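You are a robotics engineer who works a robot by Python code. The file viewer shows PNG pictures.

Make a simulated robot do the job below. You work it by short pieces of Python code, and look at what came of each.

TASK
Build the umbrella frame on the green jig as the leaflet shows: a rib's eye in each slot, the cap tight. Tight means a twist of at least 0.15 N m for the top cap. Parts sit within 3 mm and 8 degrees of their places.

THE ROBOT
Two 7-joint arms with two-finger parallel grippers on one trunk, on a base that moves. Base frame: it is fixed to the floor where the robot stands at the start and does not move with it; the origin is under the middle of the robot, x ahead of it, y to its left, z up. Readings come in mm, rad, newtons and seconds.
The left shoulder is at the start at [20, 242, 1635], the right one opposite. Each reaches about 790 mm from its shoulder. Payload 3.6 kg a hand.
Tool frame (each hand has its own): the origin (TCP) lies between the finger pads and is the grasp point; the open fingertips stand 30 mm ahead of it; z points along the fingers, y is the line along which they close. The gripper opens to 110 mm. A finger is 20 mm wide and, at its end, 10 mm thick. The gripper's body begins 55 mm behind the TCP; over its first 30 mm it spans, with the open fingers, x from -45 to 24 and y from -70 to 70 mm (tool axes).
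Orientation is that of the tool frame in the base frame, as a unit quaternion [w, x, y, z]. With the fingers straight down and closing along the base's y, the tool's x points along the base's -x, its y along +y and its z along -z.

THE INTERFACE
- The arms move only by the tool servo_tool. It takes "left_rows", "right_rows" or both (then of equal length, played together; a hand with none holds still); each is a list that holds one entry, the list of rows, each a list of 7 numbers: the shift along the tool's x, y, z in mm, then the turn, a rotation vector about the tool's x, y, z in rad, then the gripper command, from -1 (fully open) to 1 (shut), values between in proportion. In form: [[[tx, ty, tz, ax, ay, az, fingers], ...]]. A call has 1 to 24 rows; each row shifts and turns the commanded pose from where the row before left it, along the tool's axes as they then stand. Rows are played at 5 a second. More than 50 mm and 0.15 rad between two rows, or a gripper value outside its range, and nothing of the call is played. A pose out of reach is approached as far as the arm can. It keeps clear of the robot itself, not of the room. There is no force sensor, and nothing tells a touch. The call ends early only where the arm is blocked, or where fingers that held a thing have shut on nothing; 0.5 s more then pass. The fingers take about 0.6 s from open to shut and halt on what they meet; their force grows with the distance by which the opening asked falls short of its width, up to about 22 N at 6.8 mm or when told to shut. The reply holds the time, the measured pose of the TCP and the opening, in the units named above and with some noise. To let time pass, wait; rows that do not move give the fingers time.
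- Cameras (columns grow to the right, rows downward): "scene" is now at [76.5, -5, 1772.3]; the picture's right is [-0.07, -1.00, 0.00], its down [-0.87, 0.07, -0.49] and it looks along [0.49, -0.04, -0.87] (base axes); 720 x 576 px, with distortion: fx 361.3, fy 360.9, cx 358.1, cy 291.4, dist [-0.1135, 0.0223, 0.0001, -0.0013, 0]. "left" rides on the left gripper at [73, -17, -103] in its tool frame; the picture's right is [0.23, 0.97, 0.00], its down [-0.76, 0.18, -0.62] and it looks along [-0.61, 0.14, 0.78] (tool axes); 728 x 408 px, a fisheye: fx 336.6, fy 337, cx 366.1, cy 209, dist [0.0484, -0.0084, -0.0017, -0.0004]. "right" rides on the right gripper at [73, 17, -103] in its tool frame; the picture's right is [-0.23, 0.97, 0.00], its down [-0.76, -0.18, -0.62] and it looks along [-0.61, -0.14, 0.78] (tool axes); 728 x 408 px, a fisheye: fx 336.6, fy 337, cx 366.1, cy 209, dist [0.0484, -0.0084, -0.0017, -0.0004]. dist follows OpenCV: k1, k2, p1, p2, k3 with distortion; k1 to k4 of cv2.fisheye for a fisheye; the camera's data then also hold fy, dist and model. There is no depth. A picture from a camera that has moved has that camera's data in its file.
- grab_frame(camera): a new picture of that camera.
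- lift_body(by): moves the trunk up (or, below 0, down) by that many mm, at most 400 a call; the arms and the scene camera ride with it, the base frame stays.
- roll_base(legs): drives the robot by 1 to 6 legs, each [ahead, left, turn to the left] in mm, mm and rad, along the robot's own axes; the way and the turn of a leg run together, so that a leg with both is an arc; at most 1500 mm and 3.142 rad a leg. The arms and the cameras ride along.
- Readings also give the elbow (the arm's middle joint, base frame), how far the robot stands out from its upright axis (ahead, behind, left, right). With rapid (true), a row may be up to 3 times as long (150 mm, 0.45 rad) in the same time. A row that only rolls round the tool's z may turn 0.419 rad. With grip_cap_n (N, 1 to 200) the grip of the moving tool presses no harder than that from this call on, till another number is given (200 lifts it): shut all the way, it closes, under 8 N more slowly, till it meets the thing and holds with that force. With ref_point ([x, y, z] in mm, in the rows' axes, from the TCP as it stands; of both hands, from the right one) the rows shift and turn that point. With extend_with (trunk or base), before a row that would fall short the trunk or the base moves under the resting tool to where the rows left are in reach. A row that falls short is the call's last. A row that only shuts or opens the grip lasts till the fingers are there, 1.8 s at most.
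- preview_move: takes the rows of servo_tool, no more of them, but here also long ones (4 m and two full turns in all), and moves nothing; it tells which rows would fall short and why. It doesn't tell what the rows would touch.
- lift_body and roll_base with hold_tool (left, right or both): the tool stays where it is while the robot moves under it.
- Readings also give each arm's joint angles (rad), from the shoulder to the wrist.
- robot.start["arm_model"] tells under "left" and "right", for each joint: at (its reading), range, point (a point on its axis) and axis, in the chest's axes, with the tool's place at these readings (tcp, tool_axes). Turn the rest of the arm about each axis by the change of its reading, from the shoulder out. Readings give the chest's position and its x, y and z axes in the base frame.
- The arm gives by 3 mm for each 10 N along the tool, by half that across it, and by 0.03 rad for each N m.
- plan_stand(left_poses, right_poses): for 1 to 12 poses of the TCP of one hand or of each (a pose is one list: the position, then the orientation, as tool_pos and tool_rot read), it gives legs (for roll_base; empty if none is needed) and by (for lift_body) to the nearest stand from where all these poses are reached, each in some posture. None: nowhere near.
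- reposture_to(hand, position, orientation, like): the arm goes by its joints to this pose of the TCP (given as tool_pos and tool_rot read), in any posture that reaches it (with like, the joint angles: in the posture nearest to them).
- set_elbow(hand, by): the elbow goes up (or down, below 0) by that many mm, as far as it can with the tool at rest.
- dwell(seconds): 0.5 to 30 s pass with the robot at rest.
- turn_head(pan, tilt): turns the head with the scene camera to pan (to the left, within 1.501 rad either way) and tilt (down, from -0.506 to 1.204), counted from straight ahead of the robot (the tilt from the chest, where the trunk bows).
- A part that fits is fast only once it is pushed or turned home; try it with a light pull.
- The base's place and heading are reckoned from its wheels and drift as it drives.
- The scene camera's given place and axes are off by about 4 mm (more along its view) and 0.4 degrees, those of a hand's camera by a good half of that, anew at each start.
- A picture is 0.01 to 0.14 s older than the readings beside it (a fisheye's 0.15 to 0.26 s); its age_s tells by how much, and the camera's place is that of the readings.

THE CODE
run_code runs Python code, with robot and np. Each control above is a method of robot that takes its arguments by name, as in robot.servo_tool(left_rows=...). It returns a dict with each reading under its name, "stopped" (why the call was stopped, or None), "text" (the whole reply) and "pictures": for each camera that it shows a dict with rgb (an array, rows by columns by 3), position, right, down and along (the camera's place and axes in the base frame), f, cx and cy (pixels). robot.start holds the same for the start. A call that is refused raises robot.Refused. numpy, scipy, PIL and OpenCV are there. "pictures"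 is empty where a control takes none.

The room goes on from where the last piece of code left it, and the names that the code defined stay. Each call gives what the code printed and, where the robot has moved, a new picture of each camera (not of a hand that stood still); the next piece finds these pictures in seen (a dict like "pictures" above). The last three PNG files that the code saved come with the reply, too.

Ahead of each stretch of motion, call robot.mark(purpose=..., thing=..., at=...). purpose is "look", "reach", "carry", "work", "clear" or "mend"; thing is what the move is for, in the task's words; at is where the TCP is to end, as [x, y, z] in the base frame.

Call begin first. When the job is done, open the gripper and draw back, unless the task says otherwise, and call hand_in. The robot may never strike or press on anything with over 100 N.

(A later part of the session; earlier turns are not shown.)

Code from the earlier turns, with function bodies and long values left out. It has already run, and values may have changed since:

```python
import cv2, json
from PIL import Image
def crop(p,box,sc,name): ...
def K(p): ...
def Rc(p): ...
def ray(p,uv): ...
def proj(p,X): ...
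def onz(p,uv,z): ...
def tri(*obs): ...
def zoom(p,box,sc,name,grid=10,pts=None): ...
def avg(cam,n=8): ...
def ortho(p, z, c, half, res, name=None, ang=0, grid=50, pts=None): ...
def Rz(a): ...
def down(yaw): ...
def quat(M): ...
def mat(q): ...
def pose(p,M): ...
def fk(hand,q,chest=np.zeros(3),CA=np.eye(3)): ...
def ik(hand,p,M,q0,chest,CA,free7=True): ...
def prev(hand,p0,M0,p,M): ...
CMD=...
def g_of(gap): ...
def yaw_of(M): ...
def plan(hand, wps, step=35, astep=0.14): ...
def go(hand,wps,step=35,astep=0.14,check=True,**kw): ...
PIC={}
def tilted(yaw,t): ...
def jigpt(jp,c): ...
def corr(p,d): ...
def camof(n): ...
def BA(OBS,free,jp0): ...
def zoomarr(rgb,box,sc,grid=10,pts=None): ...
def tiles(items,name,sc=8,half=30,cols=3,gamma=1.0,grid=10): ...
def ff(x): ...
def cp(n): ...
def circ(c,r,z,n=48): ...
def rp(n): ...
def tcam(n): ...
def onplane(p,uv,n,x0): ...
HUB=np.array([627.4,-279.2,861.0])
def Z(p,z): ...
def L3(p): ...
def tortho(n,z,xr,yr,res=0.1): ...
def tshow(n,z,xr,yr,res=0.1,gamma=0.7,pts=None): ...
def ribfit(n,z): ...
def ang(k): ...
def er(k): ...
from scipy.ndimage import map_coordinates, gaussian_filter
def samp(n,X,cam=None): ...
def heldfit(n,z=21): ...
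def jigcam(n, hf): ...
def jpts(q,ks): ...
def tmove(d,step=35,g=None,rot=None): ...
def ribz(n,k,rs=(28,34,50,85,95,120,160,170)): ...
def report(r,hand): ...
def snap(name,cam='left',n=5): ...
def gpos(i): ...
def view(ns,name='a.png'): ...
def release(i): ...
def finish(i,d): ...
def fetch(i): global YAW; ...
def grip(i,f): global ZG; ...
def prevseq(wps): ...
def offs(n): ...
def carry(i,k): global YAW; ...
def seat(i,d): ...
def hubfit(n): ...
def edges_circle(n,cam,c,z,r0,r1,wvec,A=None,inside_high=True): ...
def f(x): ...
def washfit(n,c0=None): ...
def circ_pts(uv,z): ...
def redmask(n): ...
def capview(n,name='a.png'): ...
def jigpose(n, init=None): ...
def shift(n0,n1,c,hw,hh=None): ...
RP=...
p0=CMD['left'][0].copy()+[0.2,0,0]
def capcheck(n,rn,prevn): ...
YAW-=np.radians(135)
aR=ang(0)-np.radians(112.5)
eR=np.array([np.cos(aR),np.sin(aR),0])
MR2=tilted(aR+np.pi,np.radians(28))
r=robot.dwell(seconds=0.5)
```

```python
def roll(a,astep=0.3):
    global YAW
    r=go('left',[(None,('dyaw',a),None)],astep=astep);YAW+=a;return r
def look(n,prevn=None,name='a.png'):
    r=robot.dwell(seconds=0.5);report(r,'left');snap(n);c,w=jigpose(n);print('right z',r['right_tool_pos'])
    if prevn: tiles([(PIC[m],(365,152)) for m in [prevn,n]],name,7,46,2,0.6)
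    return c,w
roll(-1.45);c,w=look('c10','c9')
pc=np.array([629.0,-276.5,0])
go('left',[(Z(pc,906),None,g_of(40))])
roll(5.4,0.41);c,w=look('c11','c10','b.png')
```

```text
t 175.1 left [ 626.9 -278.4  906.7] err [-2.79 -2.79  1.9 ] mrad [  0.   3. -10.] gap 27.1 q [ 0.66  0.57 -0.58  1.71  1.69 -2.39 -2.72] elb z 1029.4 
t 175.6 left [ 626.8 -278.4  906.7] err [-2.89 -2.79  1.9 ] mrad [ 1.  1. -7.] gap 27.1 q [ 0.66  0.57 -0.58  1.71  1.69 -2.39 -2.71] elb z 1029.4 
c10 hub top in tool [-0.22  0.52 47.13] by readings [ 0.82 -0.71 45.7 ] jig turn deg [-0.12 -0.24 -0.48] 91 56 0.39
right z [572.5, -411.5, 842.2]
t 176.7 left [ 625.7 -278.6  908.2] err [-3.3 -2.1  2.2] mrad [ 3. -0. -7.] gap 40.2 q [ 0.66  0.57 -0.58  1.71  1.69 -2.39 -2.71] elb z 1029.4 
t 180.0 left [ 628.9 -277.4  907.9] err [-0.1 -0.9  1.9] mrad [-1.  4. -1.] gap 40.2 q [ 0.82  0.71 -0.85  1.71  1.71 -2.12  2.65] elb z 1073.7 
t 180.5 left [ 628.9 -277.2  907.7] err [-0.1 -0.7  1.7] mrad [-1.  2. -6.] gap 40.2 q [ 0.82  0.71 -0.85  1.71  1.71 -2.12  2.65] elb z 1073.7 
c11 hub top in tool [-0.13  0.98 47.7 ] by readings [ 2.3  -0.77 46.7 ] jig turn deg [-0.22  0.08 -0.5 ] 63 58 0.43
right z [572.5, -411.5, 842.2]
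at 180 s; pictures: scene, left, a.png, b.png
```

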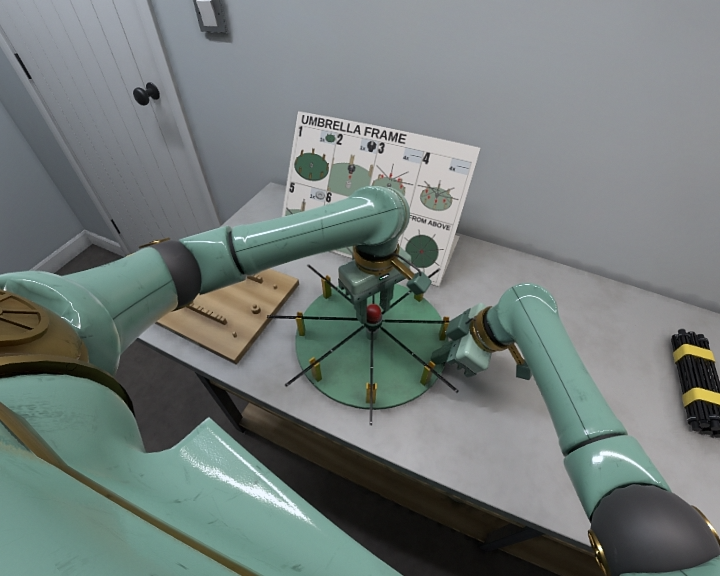

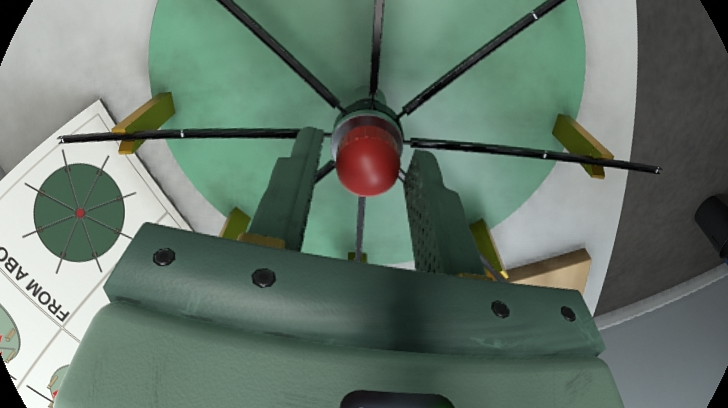

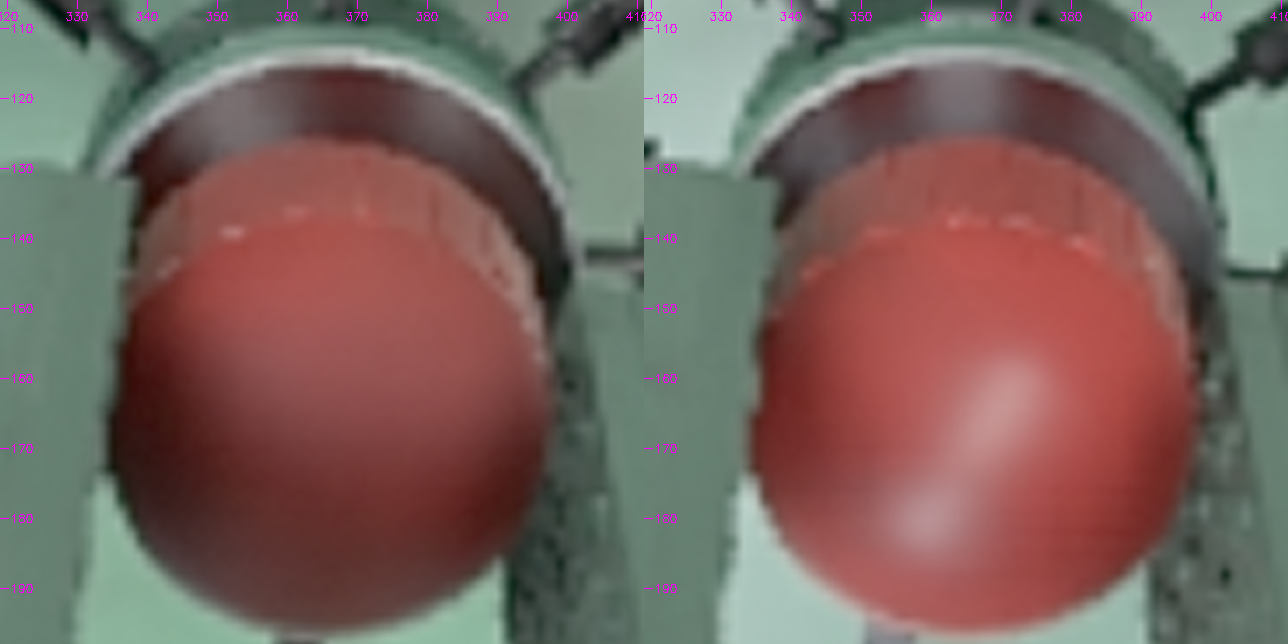

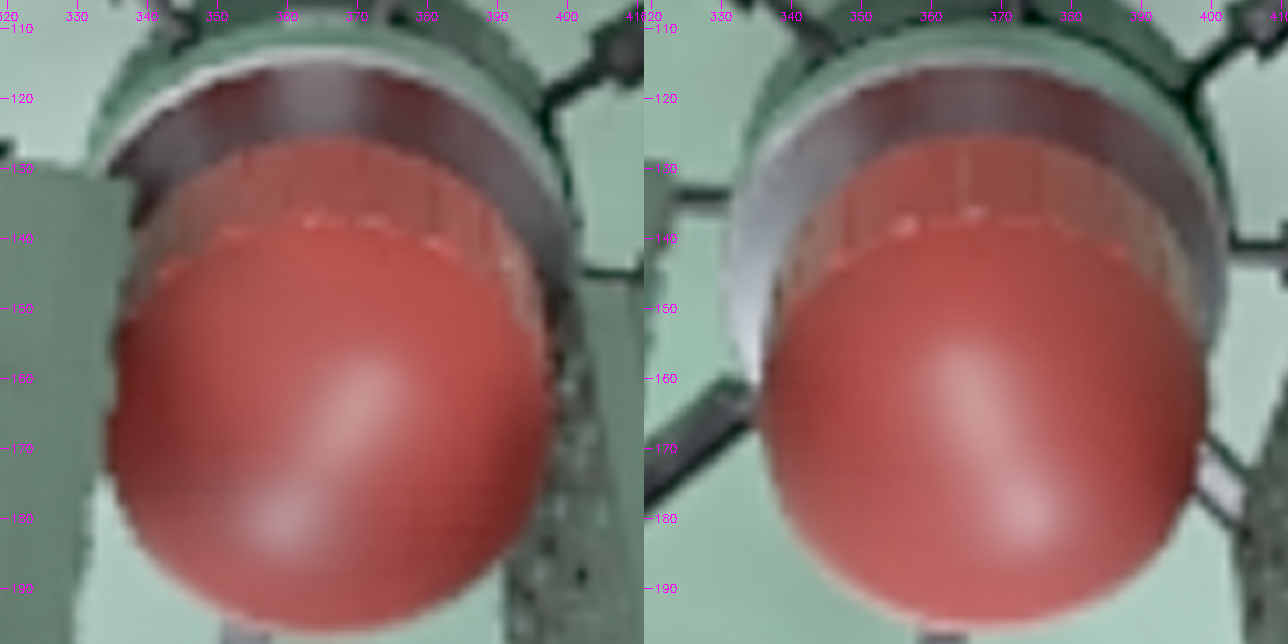

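```python
def band(n,c=(0,0.3),z0=20,z1=46):
    A=np.radians(np.arange(-100,70,0.2));zs=np.arange(z0,z1,0.2)
    X=np.stack([c[0]+14*np.cos(A)[None]+0*zs[:,None],c[1]+14*np.sin(A)[None]+0*zs[:,None],zs[:,None]+0*A[None]],-1)
    v=samp(n,X);v=v/np.percentile(v[20:60,200:700],97)*235
    im=np.clip(v,0,255).astype(np.uint8).copy();cv2.putText(im,n,(3,12),0,0.45,(0,255,255),1);return im
def bands(ns,name='b.png'): Image.fromarray(np.vstack([band(n) for n in ns])).save(name)
go('left',[(Z(pc,905),None,1.0),(Z(pc,904),None,None),(None,None,None)]);snap('c12')
roll(-2.7);snap('c13');c,w=jigpose('c13')
bands(['c12','c13']);tiles([(PIC[m],(365,152)) for m in ['c12','c13']],'a.png',7,46,2,0.6)
```

```text
t 181.1 left [ 626.8 -278.8  906. ] err [-2.2 -2.3  2. ] mrad [-3.  1. -6.] gap 26.2 q [ 0.81  0.71 -0.85  1.71  1.7  -2.12  2.64] elb z 1069.7 
t 183.5 left [ 626.4 -279.6  905.6] err [-2.6 -3.1  1.6] mrad [-4.  7. -5.] gap 26.2 q [ 0.73  0.65 -0.72  1.71  1.7  -2.24 -0.04] elb z 1053.5 
c13 hub top in tool [-0.55  0.82 46.21] by readings [ 1.14  0.87 44.59] jig turn deg [ 0.2  -0.05 -3.74] 80 58 0.49
at 184 s; pictures: scene, left, b.png, a.png
```

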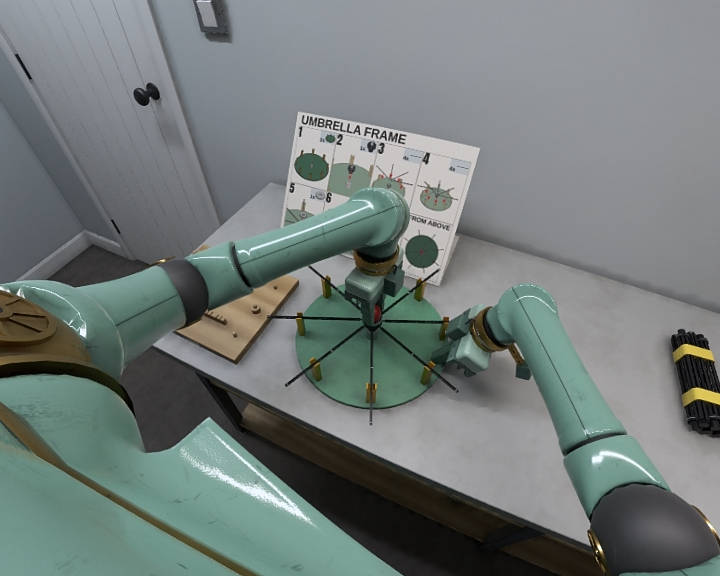

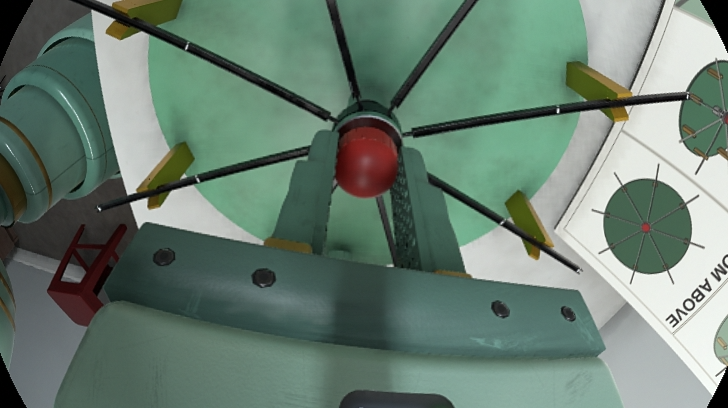

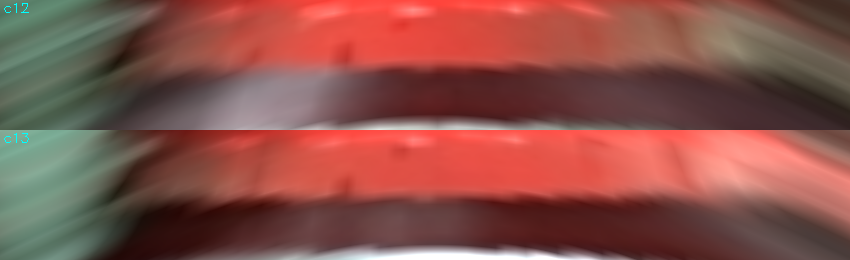

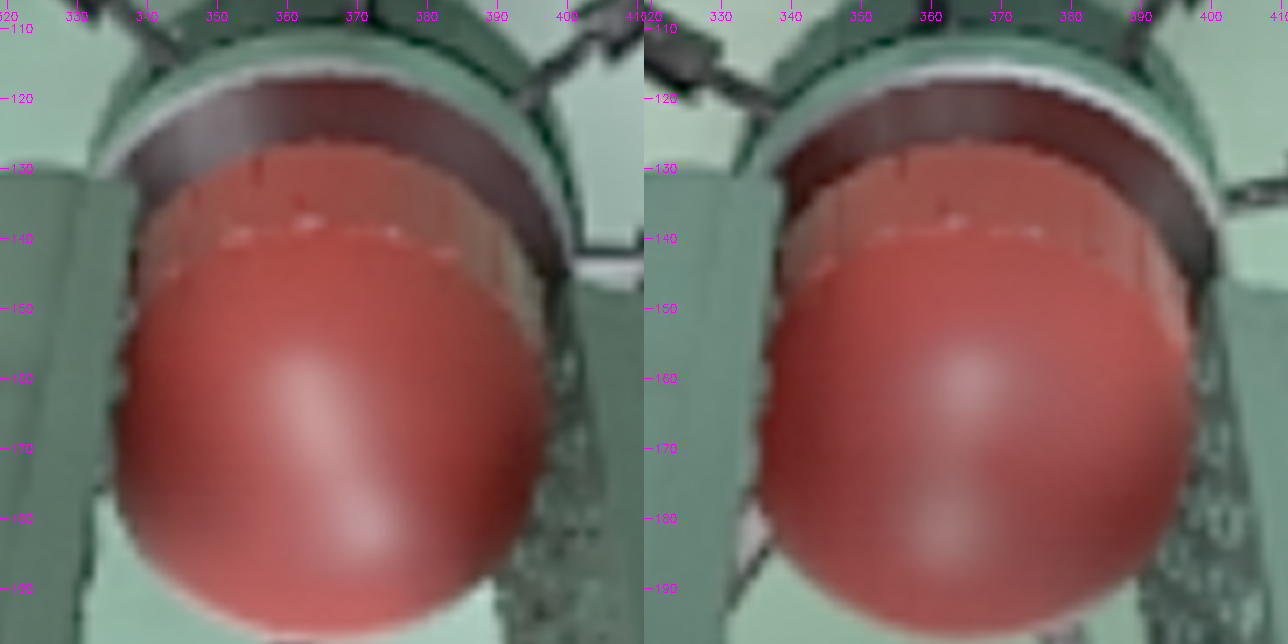

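```python
def rewind(z):
    go('left',[(Z(pc,z),None,g_of(40))]);roll(5.4,0.41)
def regrip(z):
    go('left',[(Z(pc,z),None,1.0),(Z(pc,z-1),None,None),(None,None,None)])
def band(n,c=(0,0.3),z0=18,z1=48):
    A=np.radians(np.arange(-100,70,0.2));zs=np.arange(z0,z1,0.2)
    X=np.stack([c[0]+14*np.cos(A)[None]+0*zs[:,None],c[1]+14*np.sin(A)[None]+0*zs[:,None],zs[:,None]+0*A[None]],-1)
    v=samp(n,X);v=v/np.percentile(v[20:60,200:700],97)*235
    im=np.clip(v,0,255).astype(np.uint8).copy();cv2.putText(im,n,(3,12),0,0.45,(0,255,255),1);return im
roll(-2.7);snap('c14');c,w=jigpose('c14')
bands(['c12','c13','c14'])
```

```text
t 185.9 left [ 626.8 -277.8  904.2] err [-2.2 -1.3  0.2] mrad [-4.  2. -6.] gap 26.2 q [ 0.66  0.58 -0.59  1.71  1.67 -2.35 -2.73] elb z 1033.2 
c14 hub top in tool [-0.55  0.82 45.57] by readings [ 1.18 -0.74 43.2 ] jig turn deg [-0.25 -0.15 -2.68] 95 56 0.45
at 186 s; pictures: scene, left, b.png
```

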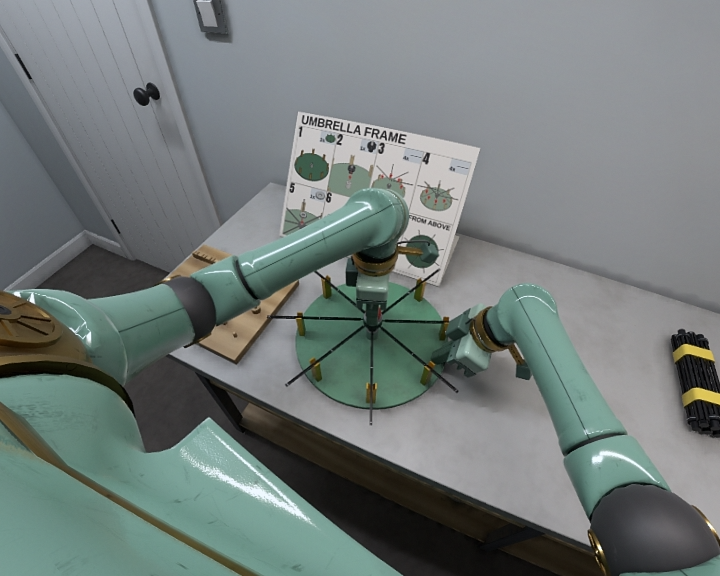

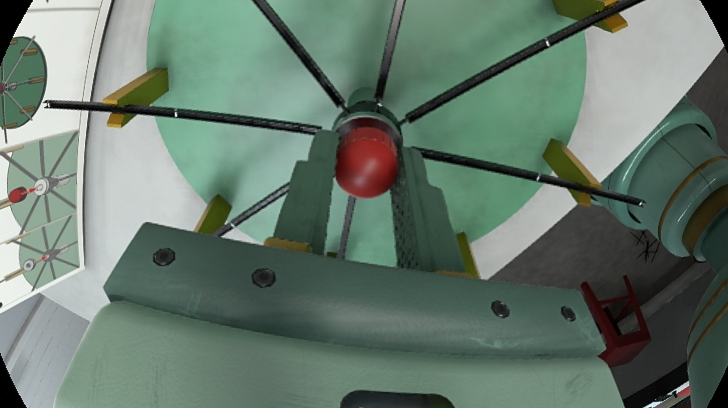

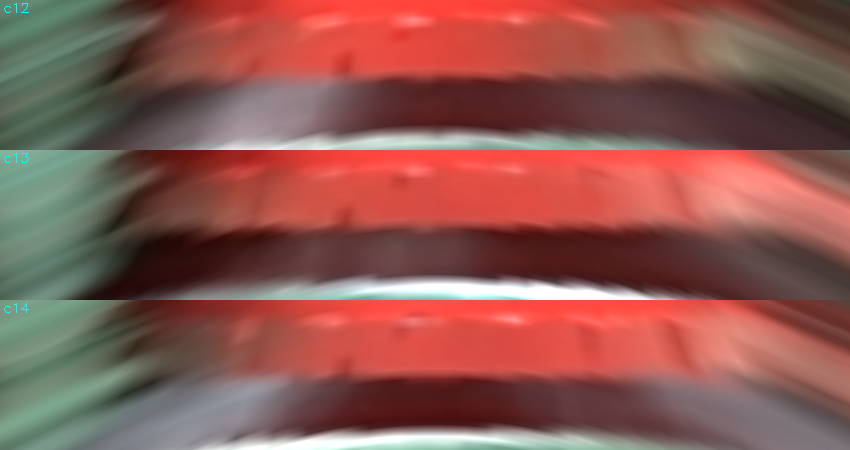

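```python
rewind(904.5);regrip(904);snap('c15');c,w=jigpose('c15')
roll(-5.4);snap('c16');c,w=jigpose('c16')
bands(['c14','c15','c16'])
```

```text
t 186.5 left [ 626.7 -278.3  904. ] err [-2.3 -1.8 -0.5] mrad [ 3. -0. -6.] gap 40.4 q [ 0.67  0.58 -0.6   1.71  1.68 -2.36 -2.72] elb z 1036.5 
t 189.7 left [ 628.7 -278.8  904.2] err [-0.3 -2.3 -0.3] mrad [ 1. -2.  1.] gap 40.4 q [ 0.82  0.72 -0.86  1.7   1.7  -2.11  2.65] elb z 1070.0 
t 190.7 left [ 628.3 -278.6  904.3] err [-0.7 -2.1  1.3] mrad [ 1. -2. -1.] gap 26.9 q [ 0.82  0.72 -0.86  1.71  1.7  -2.11  2.64] elb z 1070.0 
c15 hub top in tool [ 0.59  0.12 45.57] by readings [ 1.16  0.08 43.3 ] jig turn deg [-0.23  0.18 -0.39] 67 55 0.6
t 195.0 left [ 627.4 -277.6  904.1] err [-1.6 -1.1  1.1] mrad [ 2.  4. -4.] gap 26.9 q [ 0.67  0.58 -0.6   1.7   1.67 -2.35 -2.73] elb z 1034.7 
c16 hub top in tool [ 0.05  0.41 44.45] by readings [ 1.65 -0.28 43.1 ] jig turn deg [-0.37 -0.35 -1.87] 95 53 0.5
at 195 s; pictures: scene, b.png
```

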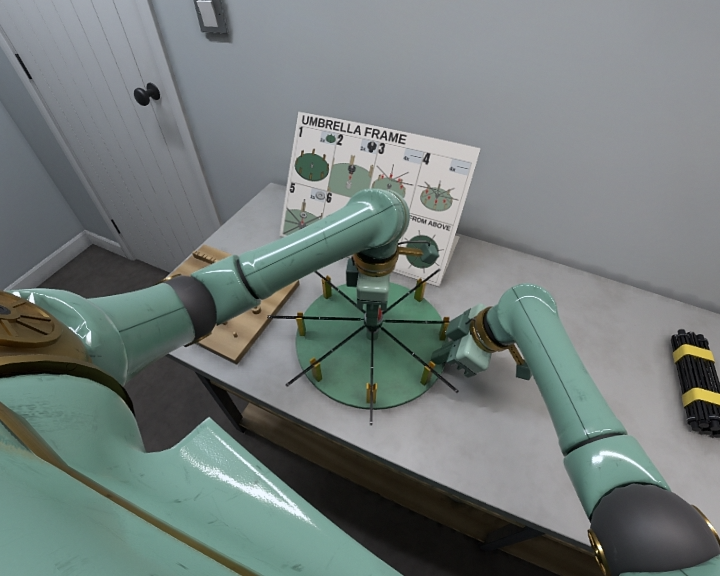

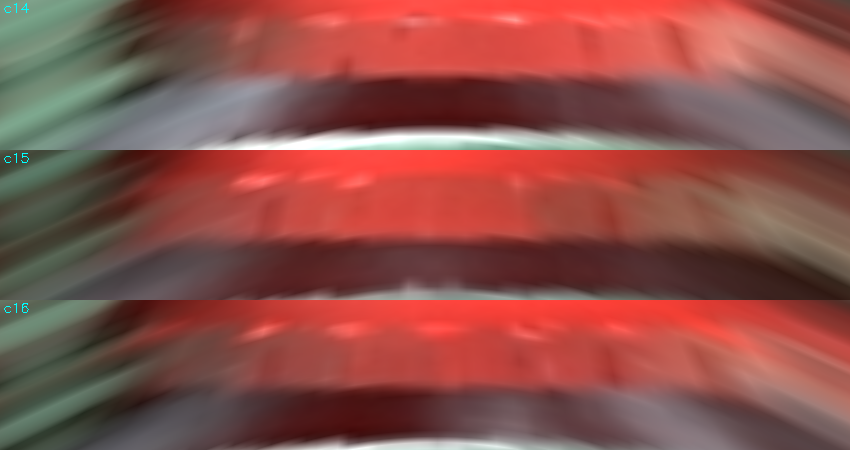

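```python
rewind(903.3);regrip(903);snap('c17');c,w=jigpose('c17')
roll(-5.4);snap('c18');c,w=jigpose('c18')
bands(['c16','c17','c18']);tiles([(PIC[m],(365,152)) for m in ['c16','c18']],'a.png',7,46,2,0.6)
```

```text
t 195.5 left [ 628.3 -278.7  903.5] err [-0.7 -2.2  0.2] mrad [ 3.  3. -6.] gap 40.0 q [ 0.67  0.58 -0.6   1.7   1.67 -2.35 -2.73] elb z 1034.2 
t 198.8 left [ 627.8 -279.   903.1] err [-1.2 -2.5 -0.2] mrad [ 4. -1.  7.] gap 40.0 q [ 0.81  0.71 -0.86  1.7   1.7  -2.11  2.65] elb z 1071.4 
t 199.7 left [ 628.  -279.   903.2] err [-1.  -2.5  1.2] mrad [ 3. -1. -4.] gap 27.0 q [ 0.81  0.71 -0.86  1.7   1.7  -2.11  2.64] elb z 1071.4 
c17 hub top in tool [ 0.09  0.09 43.48] by readings [ 0.71  0.14 42.2 ] jig turn deg [-0.32  0.14 -0.45] 69 54 0.53
t 203.9 left [ 627.2 -278.3  903.2] err [-1.8 -1.8  1.2] mrad [-4.  7. -4.] gap 27.0 q [ 0.68  0.6  -0.62  1.7   1.67 -2.31 -2.74] elb z 1035.1 
c18 hub top in tool [-0.64  0.5  42.51] by readings [ 0.7  -0.55 42.2 ] jig turn deg [-0.43  0.06 -2.96] 95 52 0.46
at 204 s; pictures: scene, b.png, a.png
```

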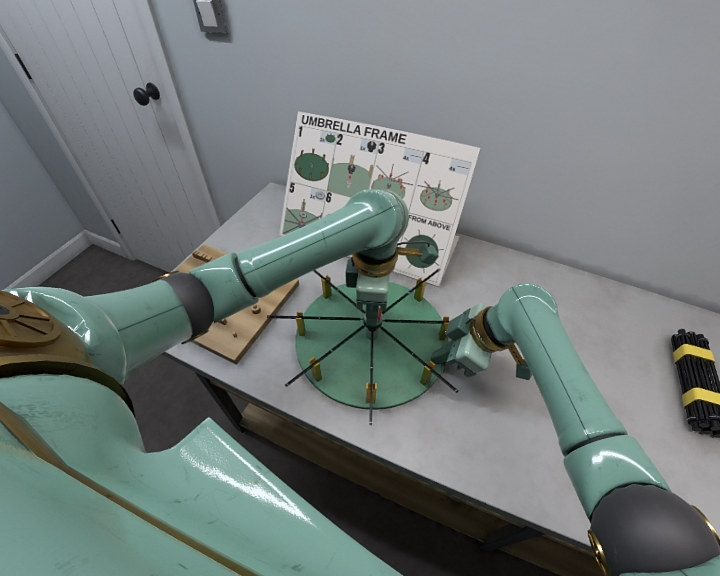

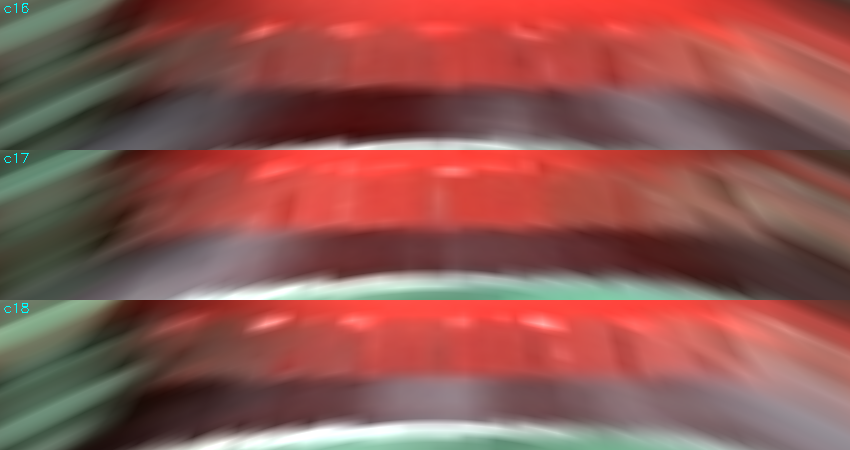

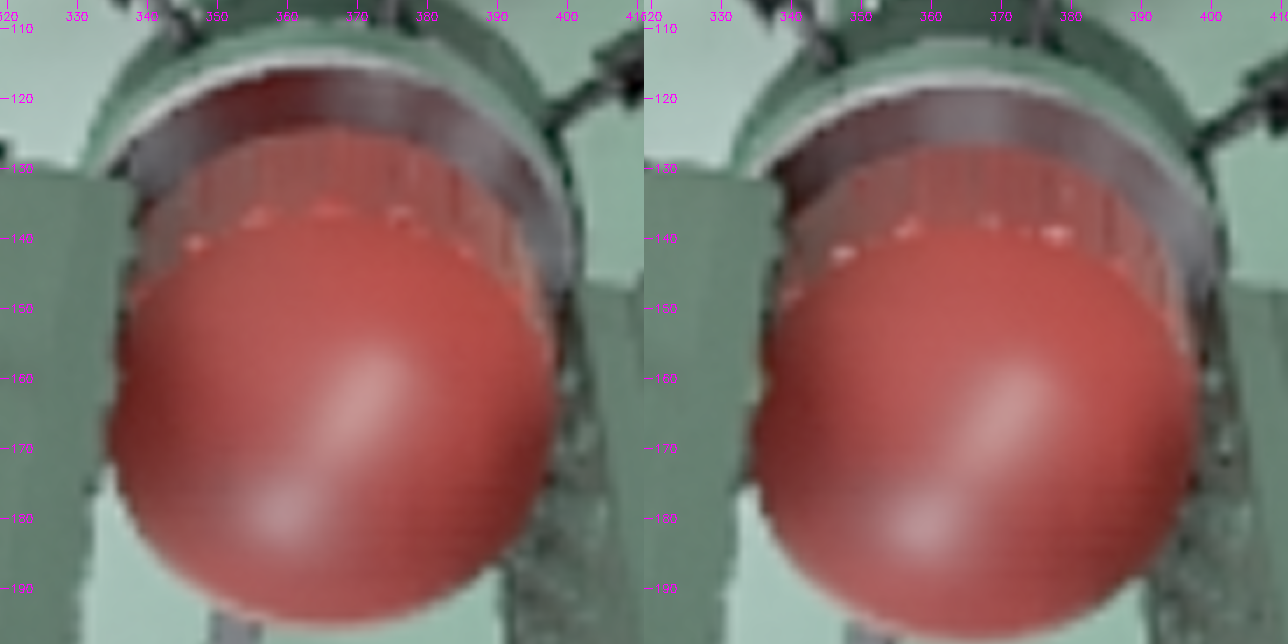

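```python
def phase(n):
    # knurl phase (20 ridges) from the shoulder of the cap
    b=band(n).astype(float).sum(2);A=np.arange(-100,70,0.2)
    pr=b[12:40,220:650].mean(0);pr=pr-gaussian_filter(pr,45);z=(pr*np.hanning(len(pr))*np.exp(-1j*20*np.radians(A[220:650]))).mean()
    return round(float(-np.degrees(np.angle(z))/20),1),round(float(abs(z)),1)
print({n:phase(n) for n in ['c12','c13','c14','c15','c16','c17','c18']})
rewind(902.8);regrip(902.5);snap('c19');c,w=jigpose('c19')
roll(-2.7);snap('c20');c,w=jigpose('c20')
print({n:phase(n) for n in ['c19','c20']})
bands(['c18','c19','c20']);tiles([(PIC[m],(365,152)) for m in ['c19','c20']],'a.png',7,46,2,0.6)
```

```text
{'c12': (0.8, 4.2), 'c13': (1.4, 2.3), 'c14': (2.0, 3.8), 'c15': (6.0, 1.8), 'c16': (5.8, 4.7), 'c17': (7.9, 2.0), 'c18': (8.5, 5.7)}
t 204.6 left [ 628.  -276.8  903.7] err [-1.  -0.3  0.9] mrad [-1. -1.  4.] gap 40.0 q [ 0.68  0.6  -0.63  1.71  1.67 -2.31 -2.73] elb z 1037.4 
t 207.9 left [ 626.5 -279.6  902.6] err [-2.5 -3.1 -0.2] mrad [ 6. -4.  5.] gap 40.0 q [ 0.83  0.73 -0.89  1.71  1.7  -2.09  2.65] elb z 1076.4 
t 209.2 left [ 626.7 -277.5  902.9] err [-2.3 -1.   1.4] mrad [-1. -4. -4.] gap 26.9 q [ 0.83  0.73 -0.88  1.71  1.69 -2.08  2.64] elb z 1074.5 
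c19 hub top in tool [ 0.68  0.18 43.04] by readings [ 0.57 -1.65 41.9 ] jig turn deg [-0.14  0.11 -0.41] 69 54 0.44
t 211.8 left [ 625.5 -279.7  901.8] err [-3.5 -3.2  0.3] mrad [-7.  3. -3.] gap 26.9 q [ 0.75  0.67 -0.75  1.71  1.68 -2.19 -0.05] elb z 1052.9 
c20 hub top in tool [ 0.19  0.36 42.51] by readings [ 1.64  1.41 40.79] jig turn deg [-0.07 -0.02 -0.68] 78 54 0.44
{'c19': (-6.0, 4.1), 'c20': (-5.1, 4.2)}
at 212 s; pictures: scene, left, b.png, a.png
```

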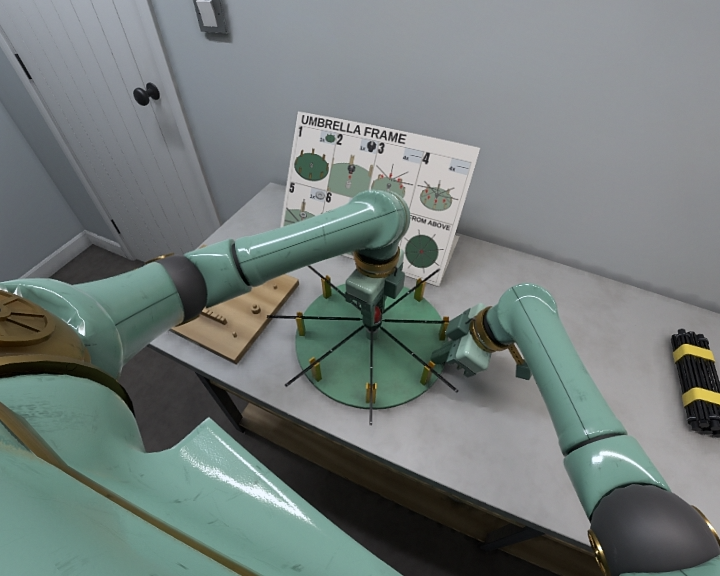

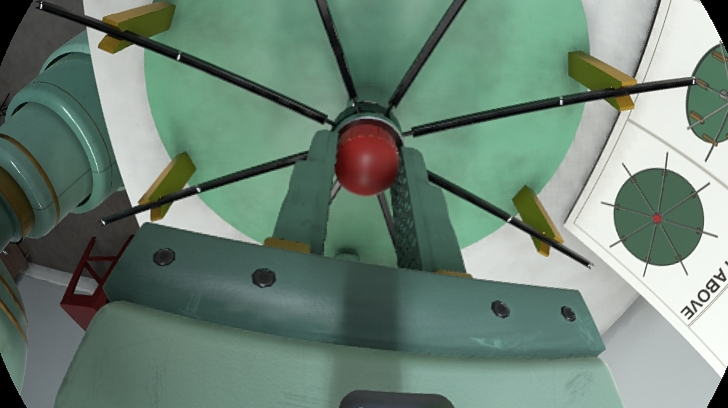

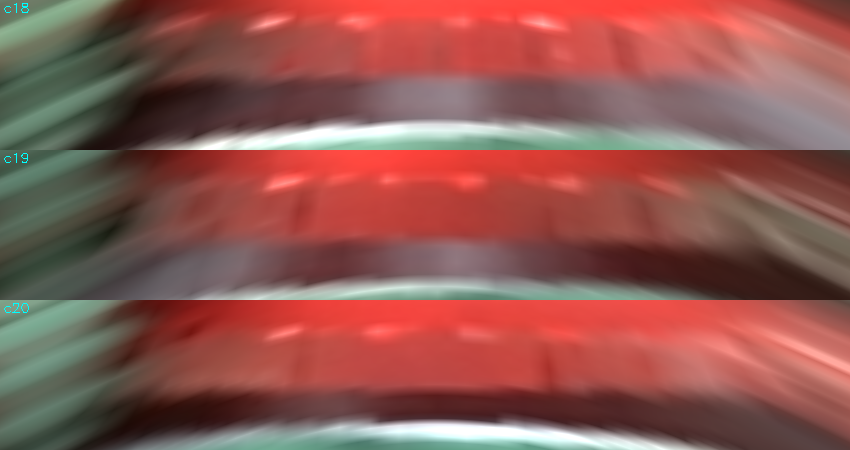

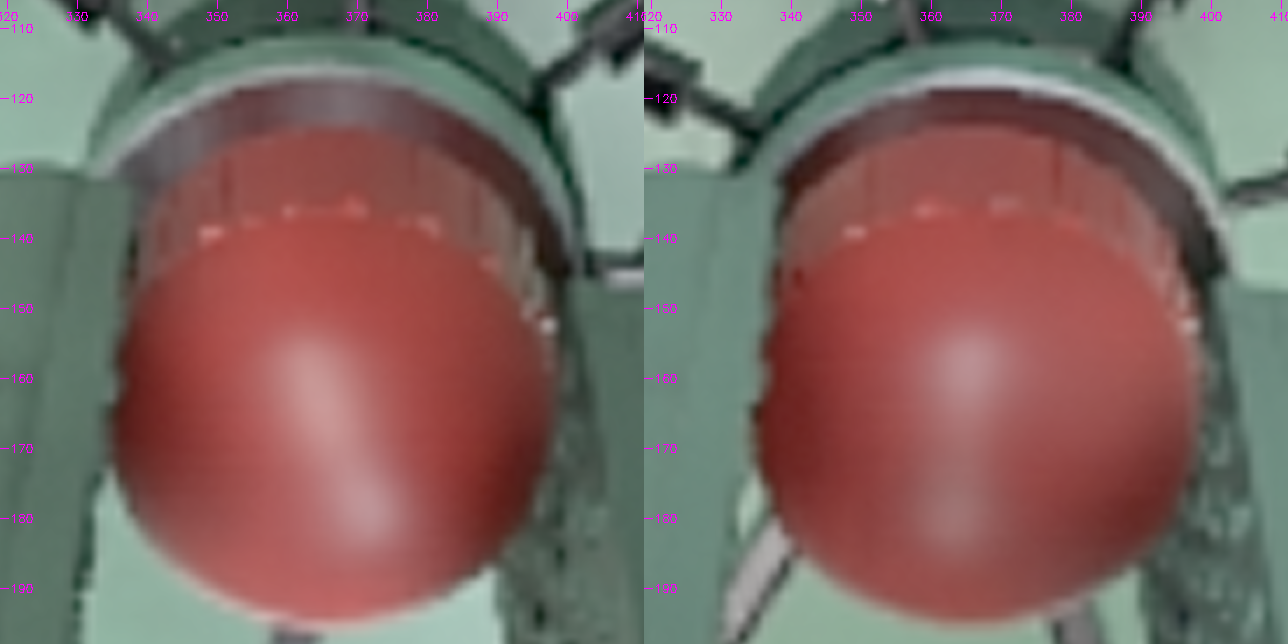

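```python
def dph(a,b): return (phase(b)[0]-phase(a)[0]+9)%18-9
ns=['c20']
for j,a in enumerate([0.8,0.8,1.1]):
    r=roll(-a,0.2);n='c21_%d'%j;snap(n);c,w=jigpose(n);print(phase(n),dph(ns[-1],n));ns.append(n)
    if abs(dph(ns[-2],n))>2.5 or abs(np.degrees(w[2]))>5: break
bands(ns);tiles([(PIC[m],(365,152)) for m in ns[-2:]],'a.png',7,46,2,0.6)
```

```text
t 212.9 left [ 624.9 -278.6  902.5] err [-4.1 -2.1  1. ] mrad [-5.  5. -5.] gap 26.9 q [ 0.73  0.65 -0.72  1.7   1.68 -2.22 -0.85] elb z 1052.6 
c21_0 hub top in tool [-0.15  0.45 42.45] by readings [ 2.52  1.12 41.49] jig turn deg [ 0.   -0.2  -5.12] 75 49 0.38
(-5.5, 4.4) -0.40000000000000036
at 213 s; pictures: scene, left, b.png, a.png
```

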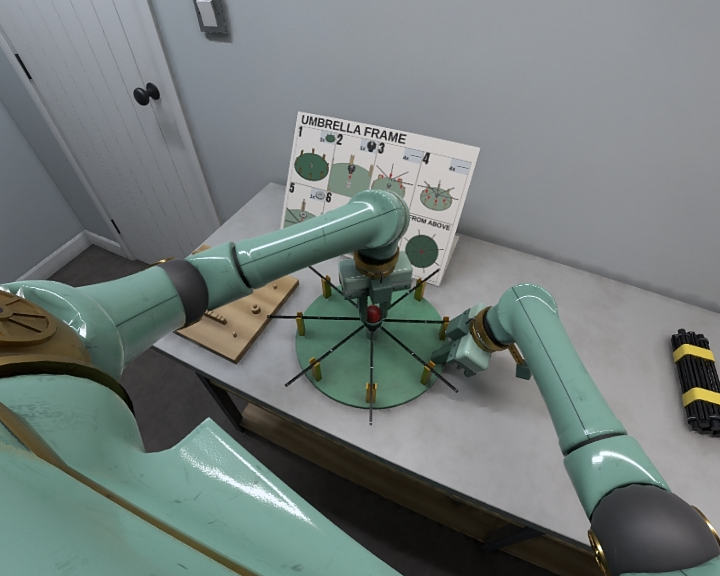

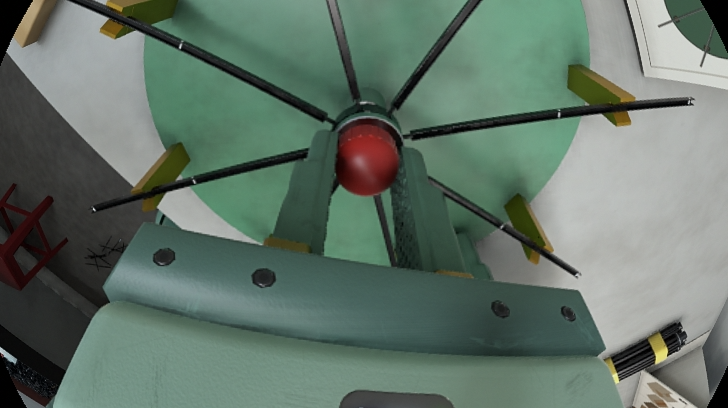

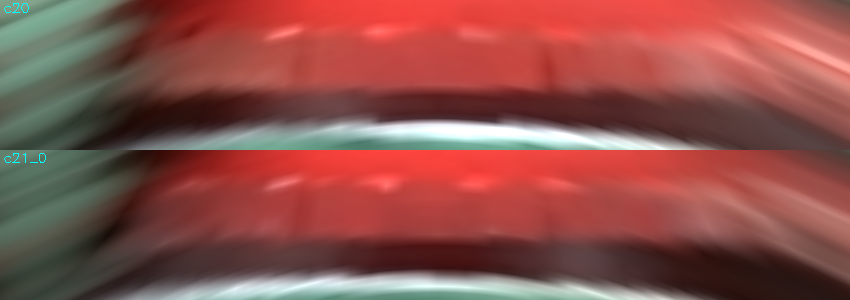

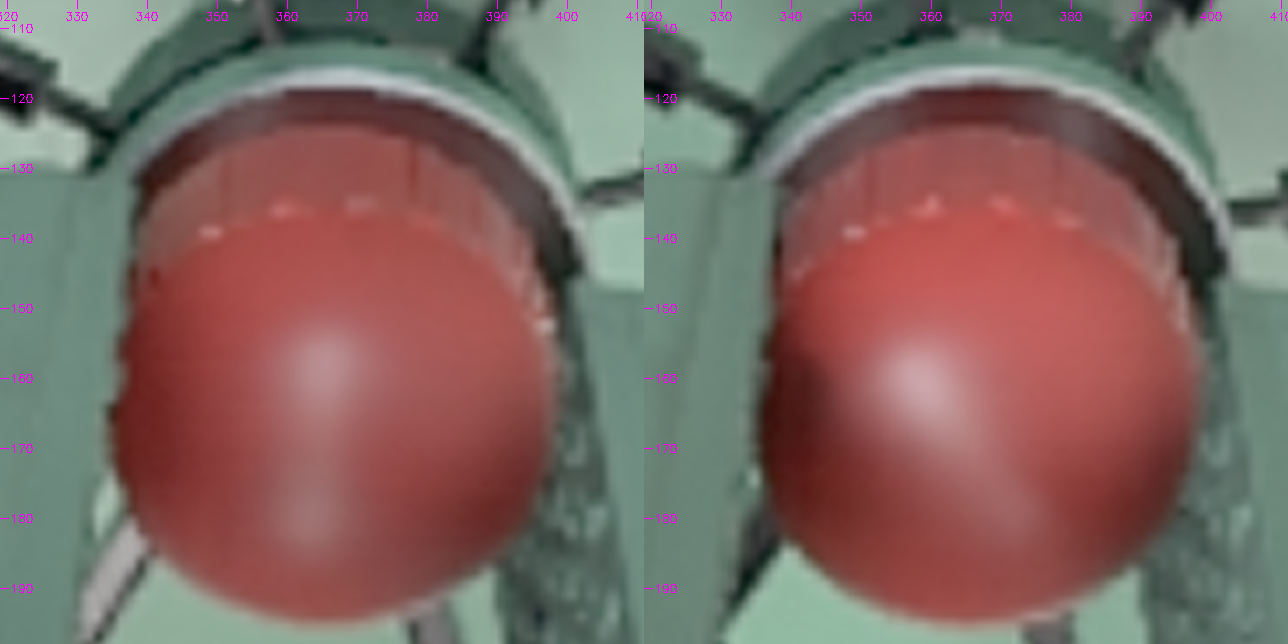

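```python
def jigshift(rn):
    snap(rn,'right');s=[shift('r33',rn,(474,126),20),shift('r33',rn,(261,169),20),shift('r33',rn,(655,108),18)];print('posts/table shift px',s);return max(np.abs(s[0]).max(),np.abs(s[1]).max())
jigshift('r34')
ns=['c21_0']
for j,a in enumerate([0.8,1.1]):
    r=roll(-a,0.2);n='c22_%d'%j;snap(n);c,w=jigpose(n);print(phase(n),dph(ns[-1],n));ns.append(n)
    if jigshift('r35')>3 or abs(dph(ns[-2],n))>2.5: break
bands(ns);tiles([(PIC[m],(365,152)) for m in ns[-2:]],'a.png',7,46,2,0.6)
```

```text
posts/table shift px [array([ 0.14, -0.08]), array([ 0.11, -0.  ]), array([ 1.  , -0.93])]
t 214.1 left [ 627.1 -279.1  900.3] err [-1.9 -2.6 -1.2] mrad [-6. -0.  4.] gap 26.4 q [ 0.71  0.64 -0.69  1.7   1.67 -2.24 -1.65] elb z 1046.3 
c22_0 hub top in tool [-2.43  0.67 42.01] by readings [ 0.17 -0.27 39.3 ] jig turn deg [-0.17 -0.49 -1.58] 75 40 0.46
(-5.4, 0.6) 0.09999999999999964
posts/table shift px [array([ 0.15, -0.16]), array([0.2 , 0.03]), array([-1.  ,  0.93])]
t 215.6 left [ 626.8 -280.3  900.7] err [-2.2 -3.8 -0.8] mrad [-1.  7.  3.] gap 27.2 q [ 0.69  0.6  -0.64  1.7   1.68 -2.3  -2.73] elb z 1042.7 
c22_1 hub top in tool [-2.04  0.59 41.88] by readings [-1.19 -0.82 39.69] jig turn deg [-0.33  0.05 -4.13] 95 52 0.61
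(8.1, 2.4) -4.5
posts/table shift px [array([ 0.22, -0.12]), array([0.19, 0.14]), array([-0.92,  1.  ])]
at 216 s; pictures: scene, left, b.png, a.png
```

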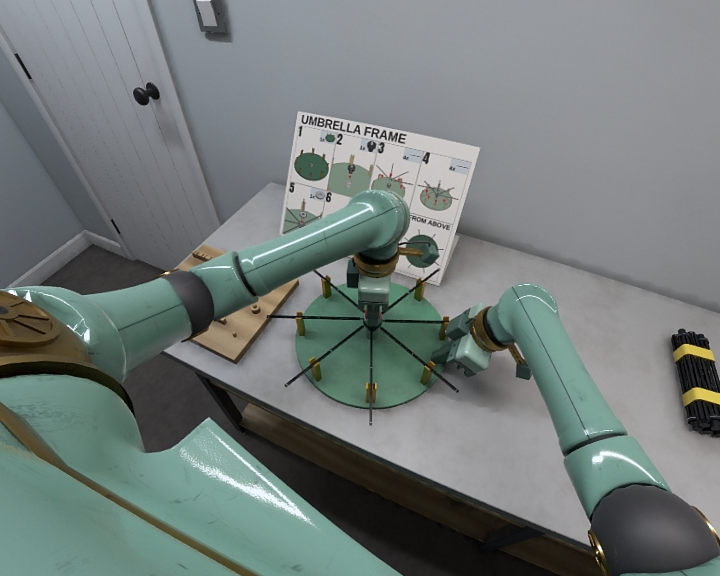

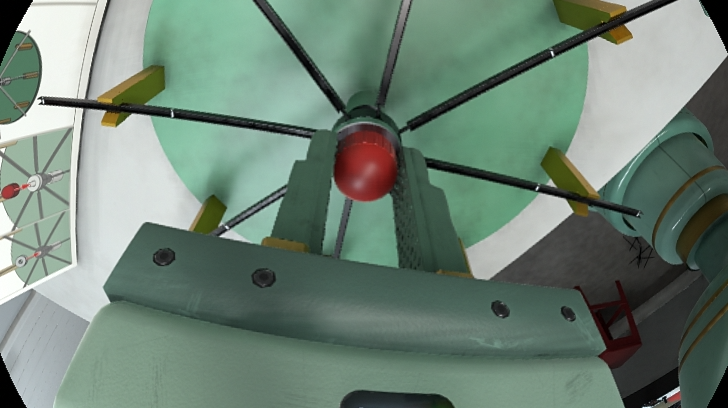

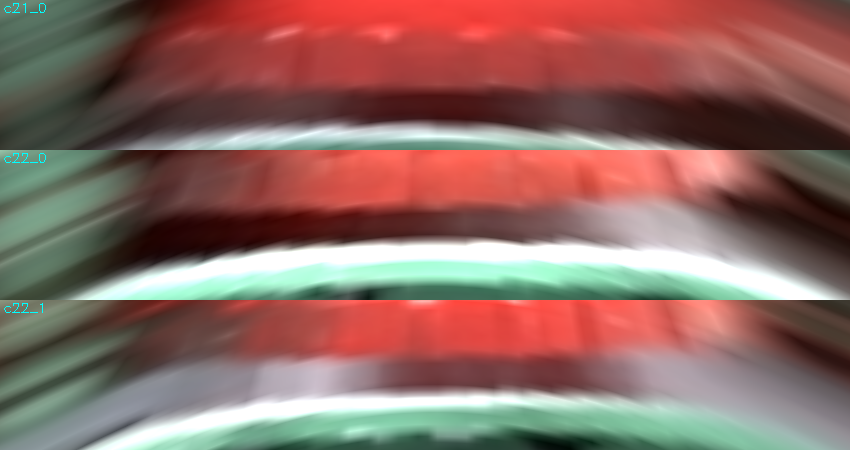

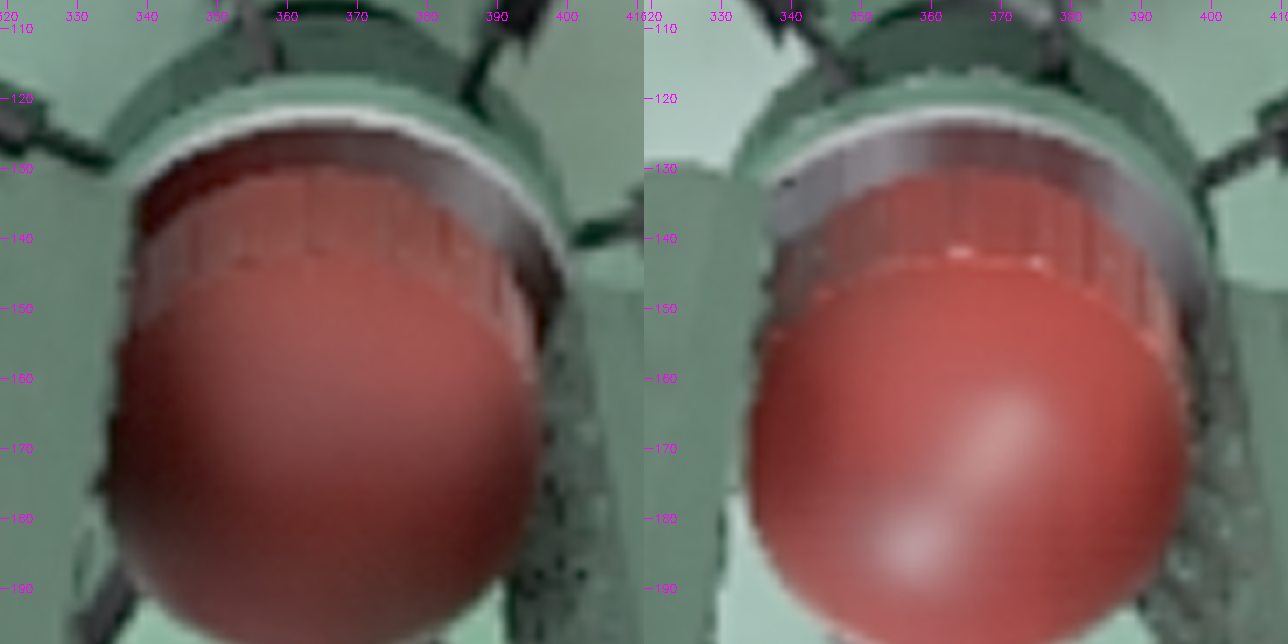

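```python
c,w=look('c23')
def handyaw(n):
    c,w=jigpose(n);return c,yaw_of(PIC[n]['tM'])-w[2]
def band2(n,c): return band(n,(c[0]+0.1,c[1]-0.1),c[2]-24,c[2]+6)
def phase2(n,c):
    b=band2(n,c).astype(float).sum(2);A=np.arange(-100,70,0.2);out=[]
    for r0,r1,sg in [(12,36,1),(38,75,-1)]:
        pr=sg*b[r0:r1,220:700].mean(0);pr=pr-gaussian_filter(pr,45);z=(pr*np.hanning(len(pr))*np.exp(-1j*20*np.radians(A[220:700]))).mean();out.append((-np.degrees(np.angle(z))/20,abs(z)))
    return out
ims=[]
for n in ['c20','c21_0','c22_0','c22_1','c23']:
    c,y=handyaw(n);ph=phase2(n,c);print('   yaw',np.degrees(y).round(1),'knurl in hand',np.round(ph,1).tolist(),'in jig',[round((np.degrees(y)-p[0])%18,1) for p in ph]);ims.append(band2(n,c))
Image.fromarray(np.vstack(ims)).save('b.png')
y0=y
robot.mark(purpose='clear',thing='top cap',at=L3(Z(pc,903)))
go('left',[(None,None,g_of(44))]);look('c24');c,y1=handyaw('c24');print('wind-up mrad',(y0-y1)*1000,'-> Nm',(y0-y1)/0.03)
tiles([(PIC[m],(365,152)) for m in ['c23','c24']],'a.png',6,54,2,0.6)
```

```text
t 216.1 left [ 626.9 -280.4  900.7] err [-2.1 -3.9 -0.8] mrad [-3.  9.  1.] gap 27.2 q [ 0.69  0.6  -0.64  1.7   1.68 -2.3  -2.73] elb z 1037.7 
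c23 hub top in tool [-2.21  0.55 41.85] by readings [-1.35 -0.77 39.69] jig turn deg [-0.4  -0.2  -0.75] 97 54 0.64
right z [572.6, -411.5, 842.2]
c20 hub top in tool [ 0.19  0.36 42.51] by readings [ 1.64  1.41 40.79] jig turn deg [-0.07 -0.02 -0.68] 78 54 0.44
   yaw -117.9 knurl in hand [[-5.2, 4.8], [-7.3, 1.7]] in jig [np.float64(13.3), np.float64(15.4)]
c21_0 hub top in tool [-0.15  0.45 42.45] by readings [ 2.52  1.12 41.49] jig turn deg [ 0.   -0.2  -5.12] 75 49 0.38
   yaw -159.4 knurl in hand [[-5.7, 4.1], [-5.9, 0.8]] in jig [np.float64(8.4), np.float64(8.5)]
c22_0 hub top in tool [-2.43  0.67 42.01] by readings [ 0.17 -0.27 39.3 ] jig turn deg [-0.17 -0.49 -1.58] 75 40 0.46
   yaw 151.8 knurl in hand [[-4.7, 1.9], [3.2, 1.3]] in jig [np.float64(12.5), np.float64(4.6)]
c22_1 hub top in tool [-2.04  0.59 41.88] by readings [-1.19 -0.82 39.69] jig turn deg [-0.33  0.05 -4.13] 95 52 0.61
   yaw 91.2 knurl in hand [[4.9, 4.8], [1.1, 2.0]] in jig [np.float64(14.3), np.float64(0.1)]
c23 hub top in tool [-2.21  0.55 41.85] by readings [-1.35 -0.77 39.69] jig turn deg [-0.4  -0.2  -0.75] 97 54 0.64
   yaw 87.7 knurl in hand [[1.8, 4.1], [-1.0, 1.1]] in jig [np.float64(13.9), np.float64(16.7)]
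t 216.9 left [ 628.6 -280.1  902.2] err [-0.4 -3.6  0.7] mrad [-1. -1.  3.] gap 44.4 q [ 0.69  0.61 -0.64  1.7   1.67 -2.3  -2.73] elb z 1038.2 
t 217.4 left [ 628.5 -280.   902.2] err [-0.5 -3.5  0.7] mrad [-1. -1.  3.] gap 44.4 q [ 0.69  0.61 -0.64  1.7   1.67 -2.3  -2.73] elb z 1038.2 
c24 hub top in tool [-1.53  1.74 42.17] by readings [-0.8  1.2 41.2] jig turn deg [-0.38 -0.23 -0.27] 85 53 0.34
right z [572.6, -411.5, 842.2]
c24 hub top in tool [-1.53  1.74 42.17] by readings [-0.8  1.2 41.2] jig turn deg [-0.38 -0.23 -0.27] 85 53 0.34
wind-up mrad 6.957469065425714 -> Nm 0.23191563551419048
at 217 s; pictures: scene, left, b.png, a.png
```

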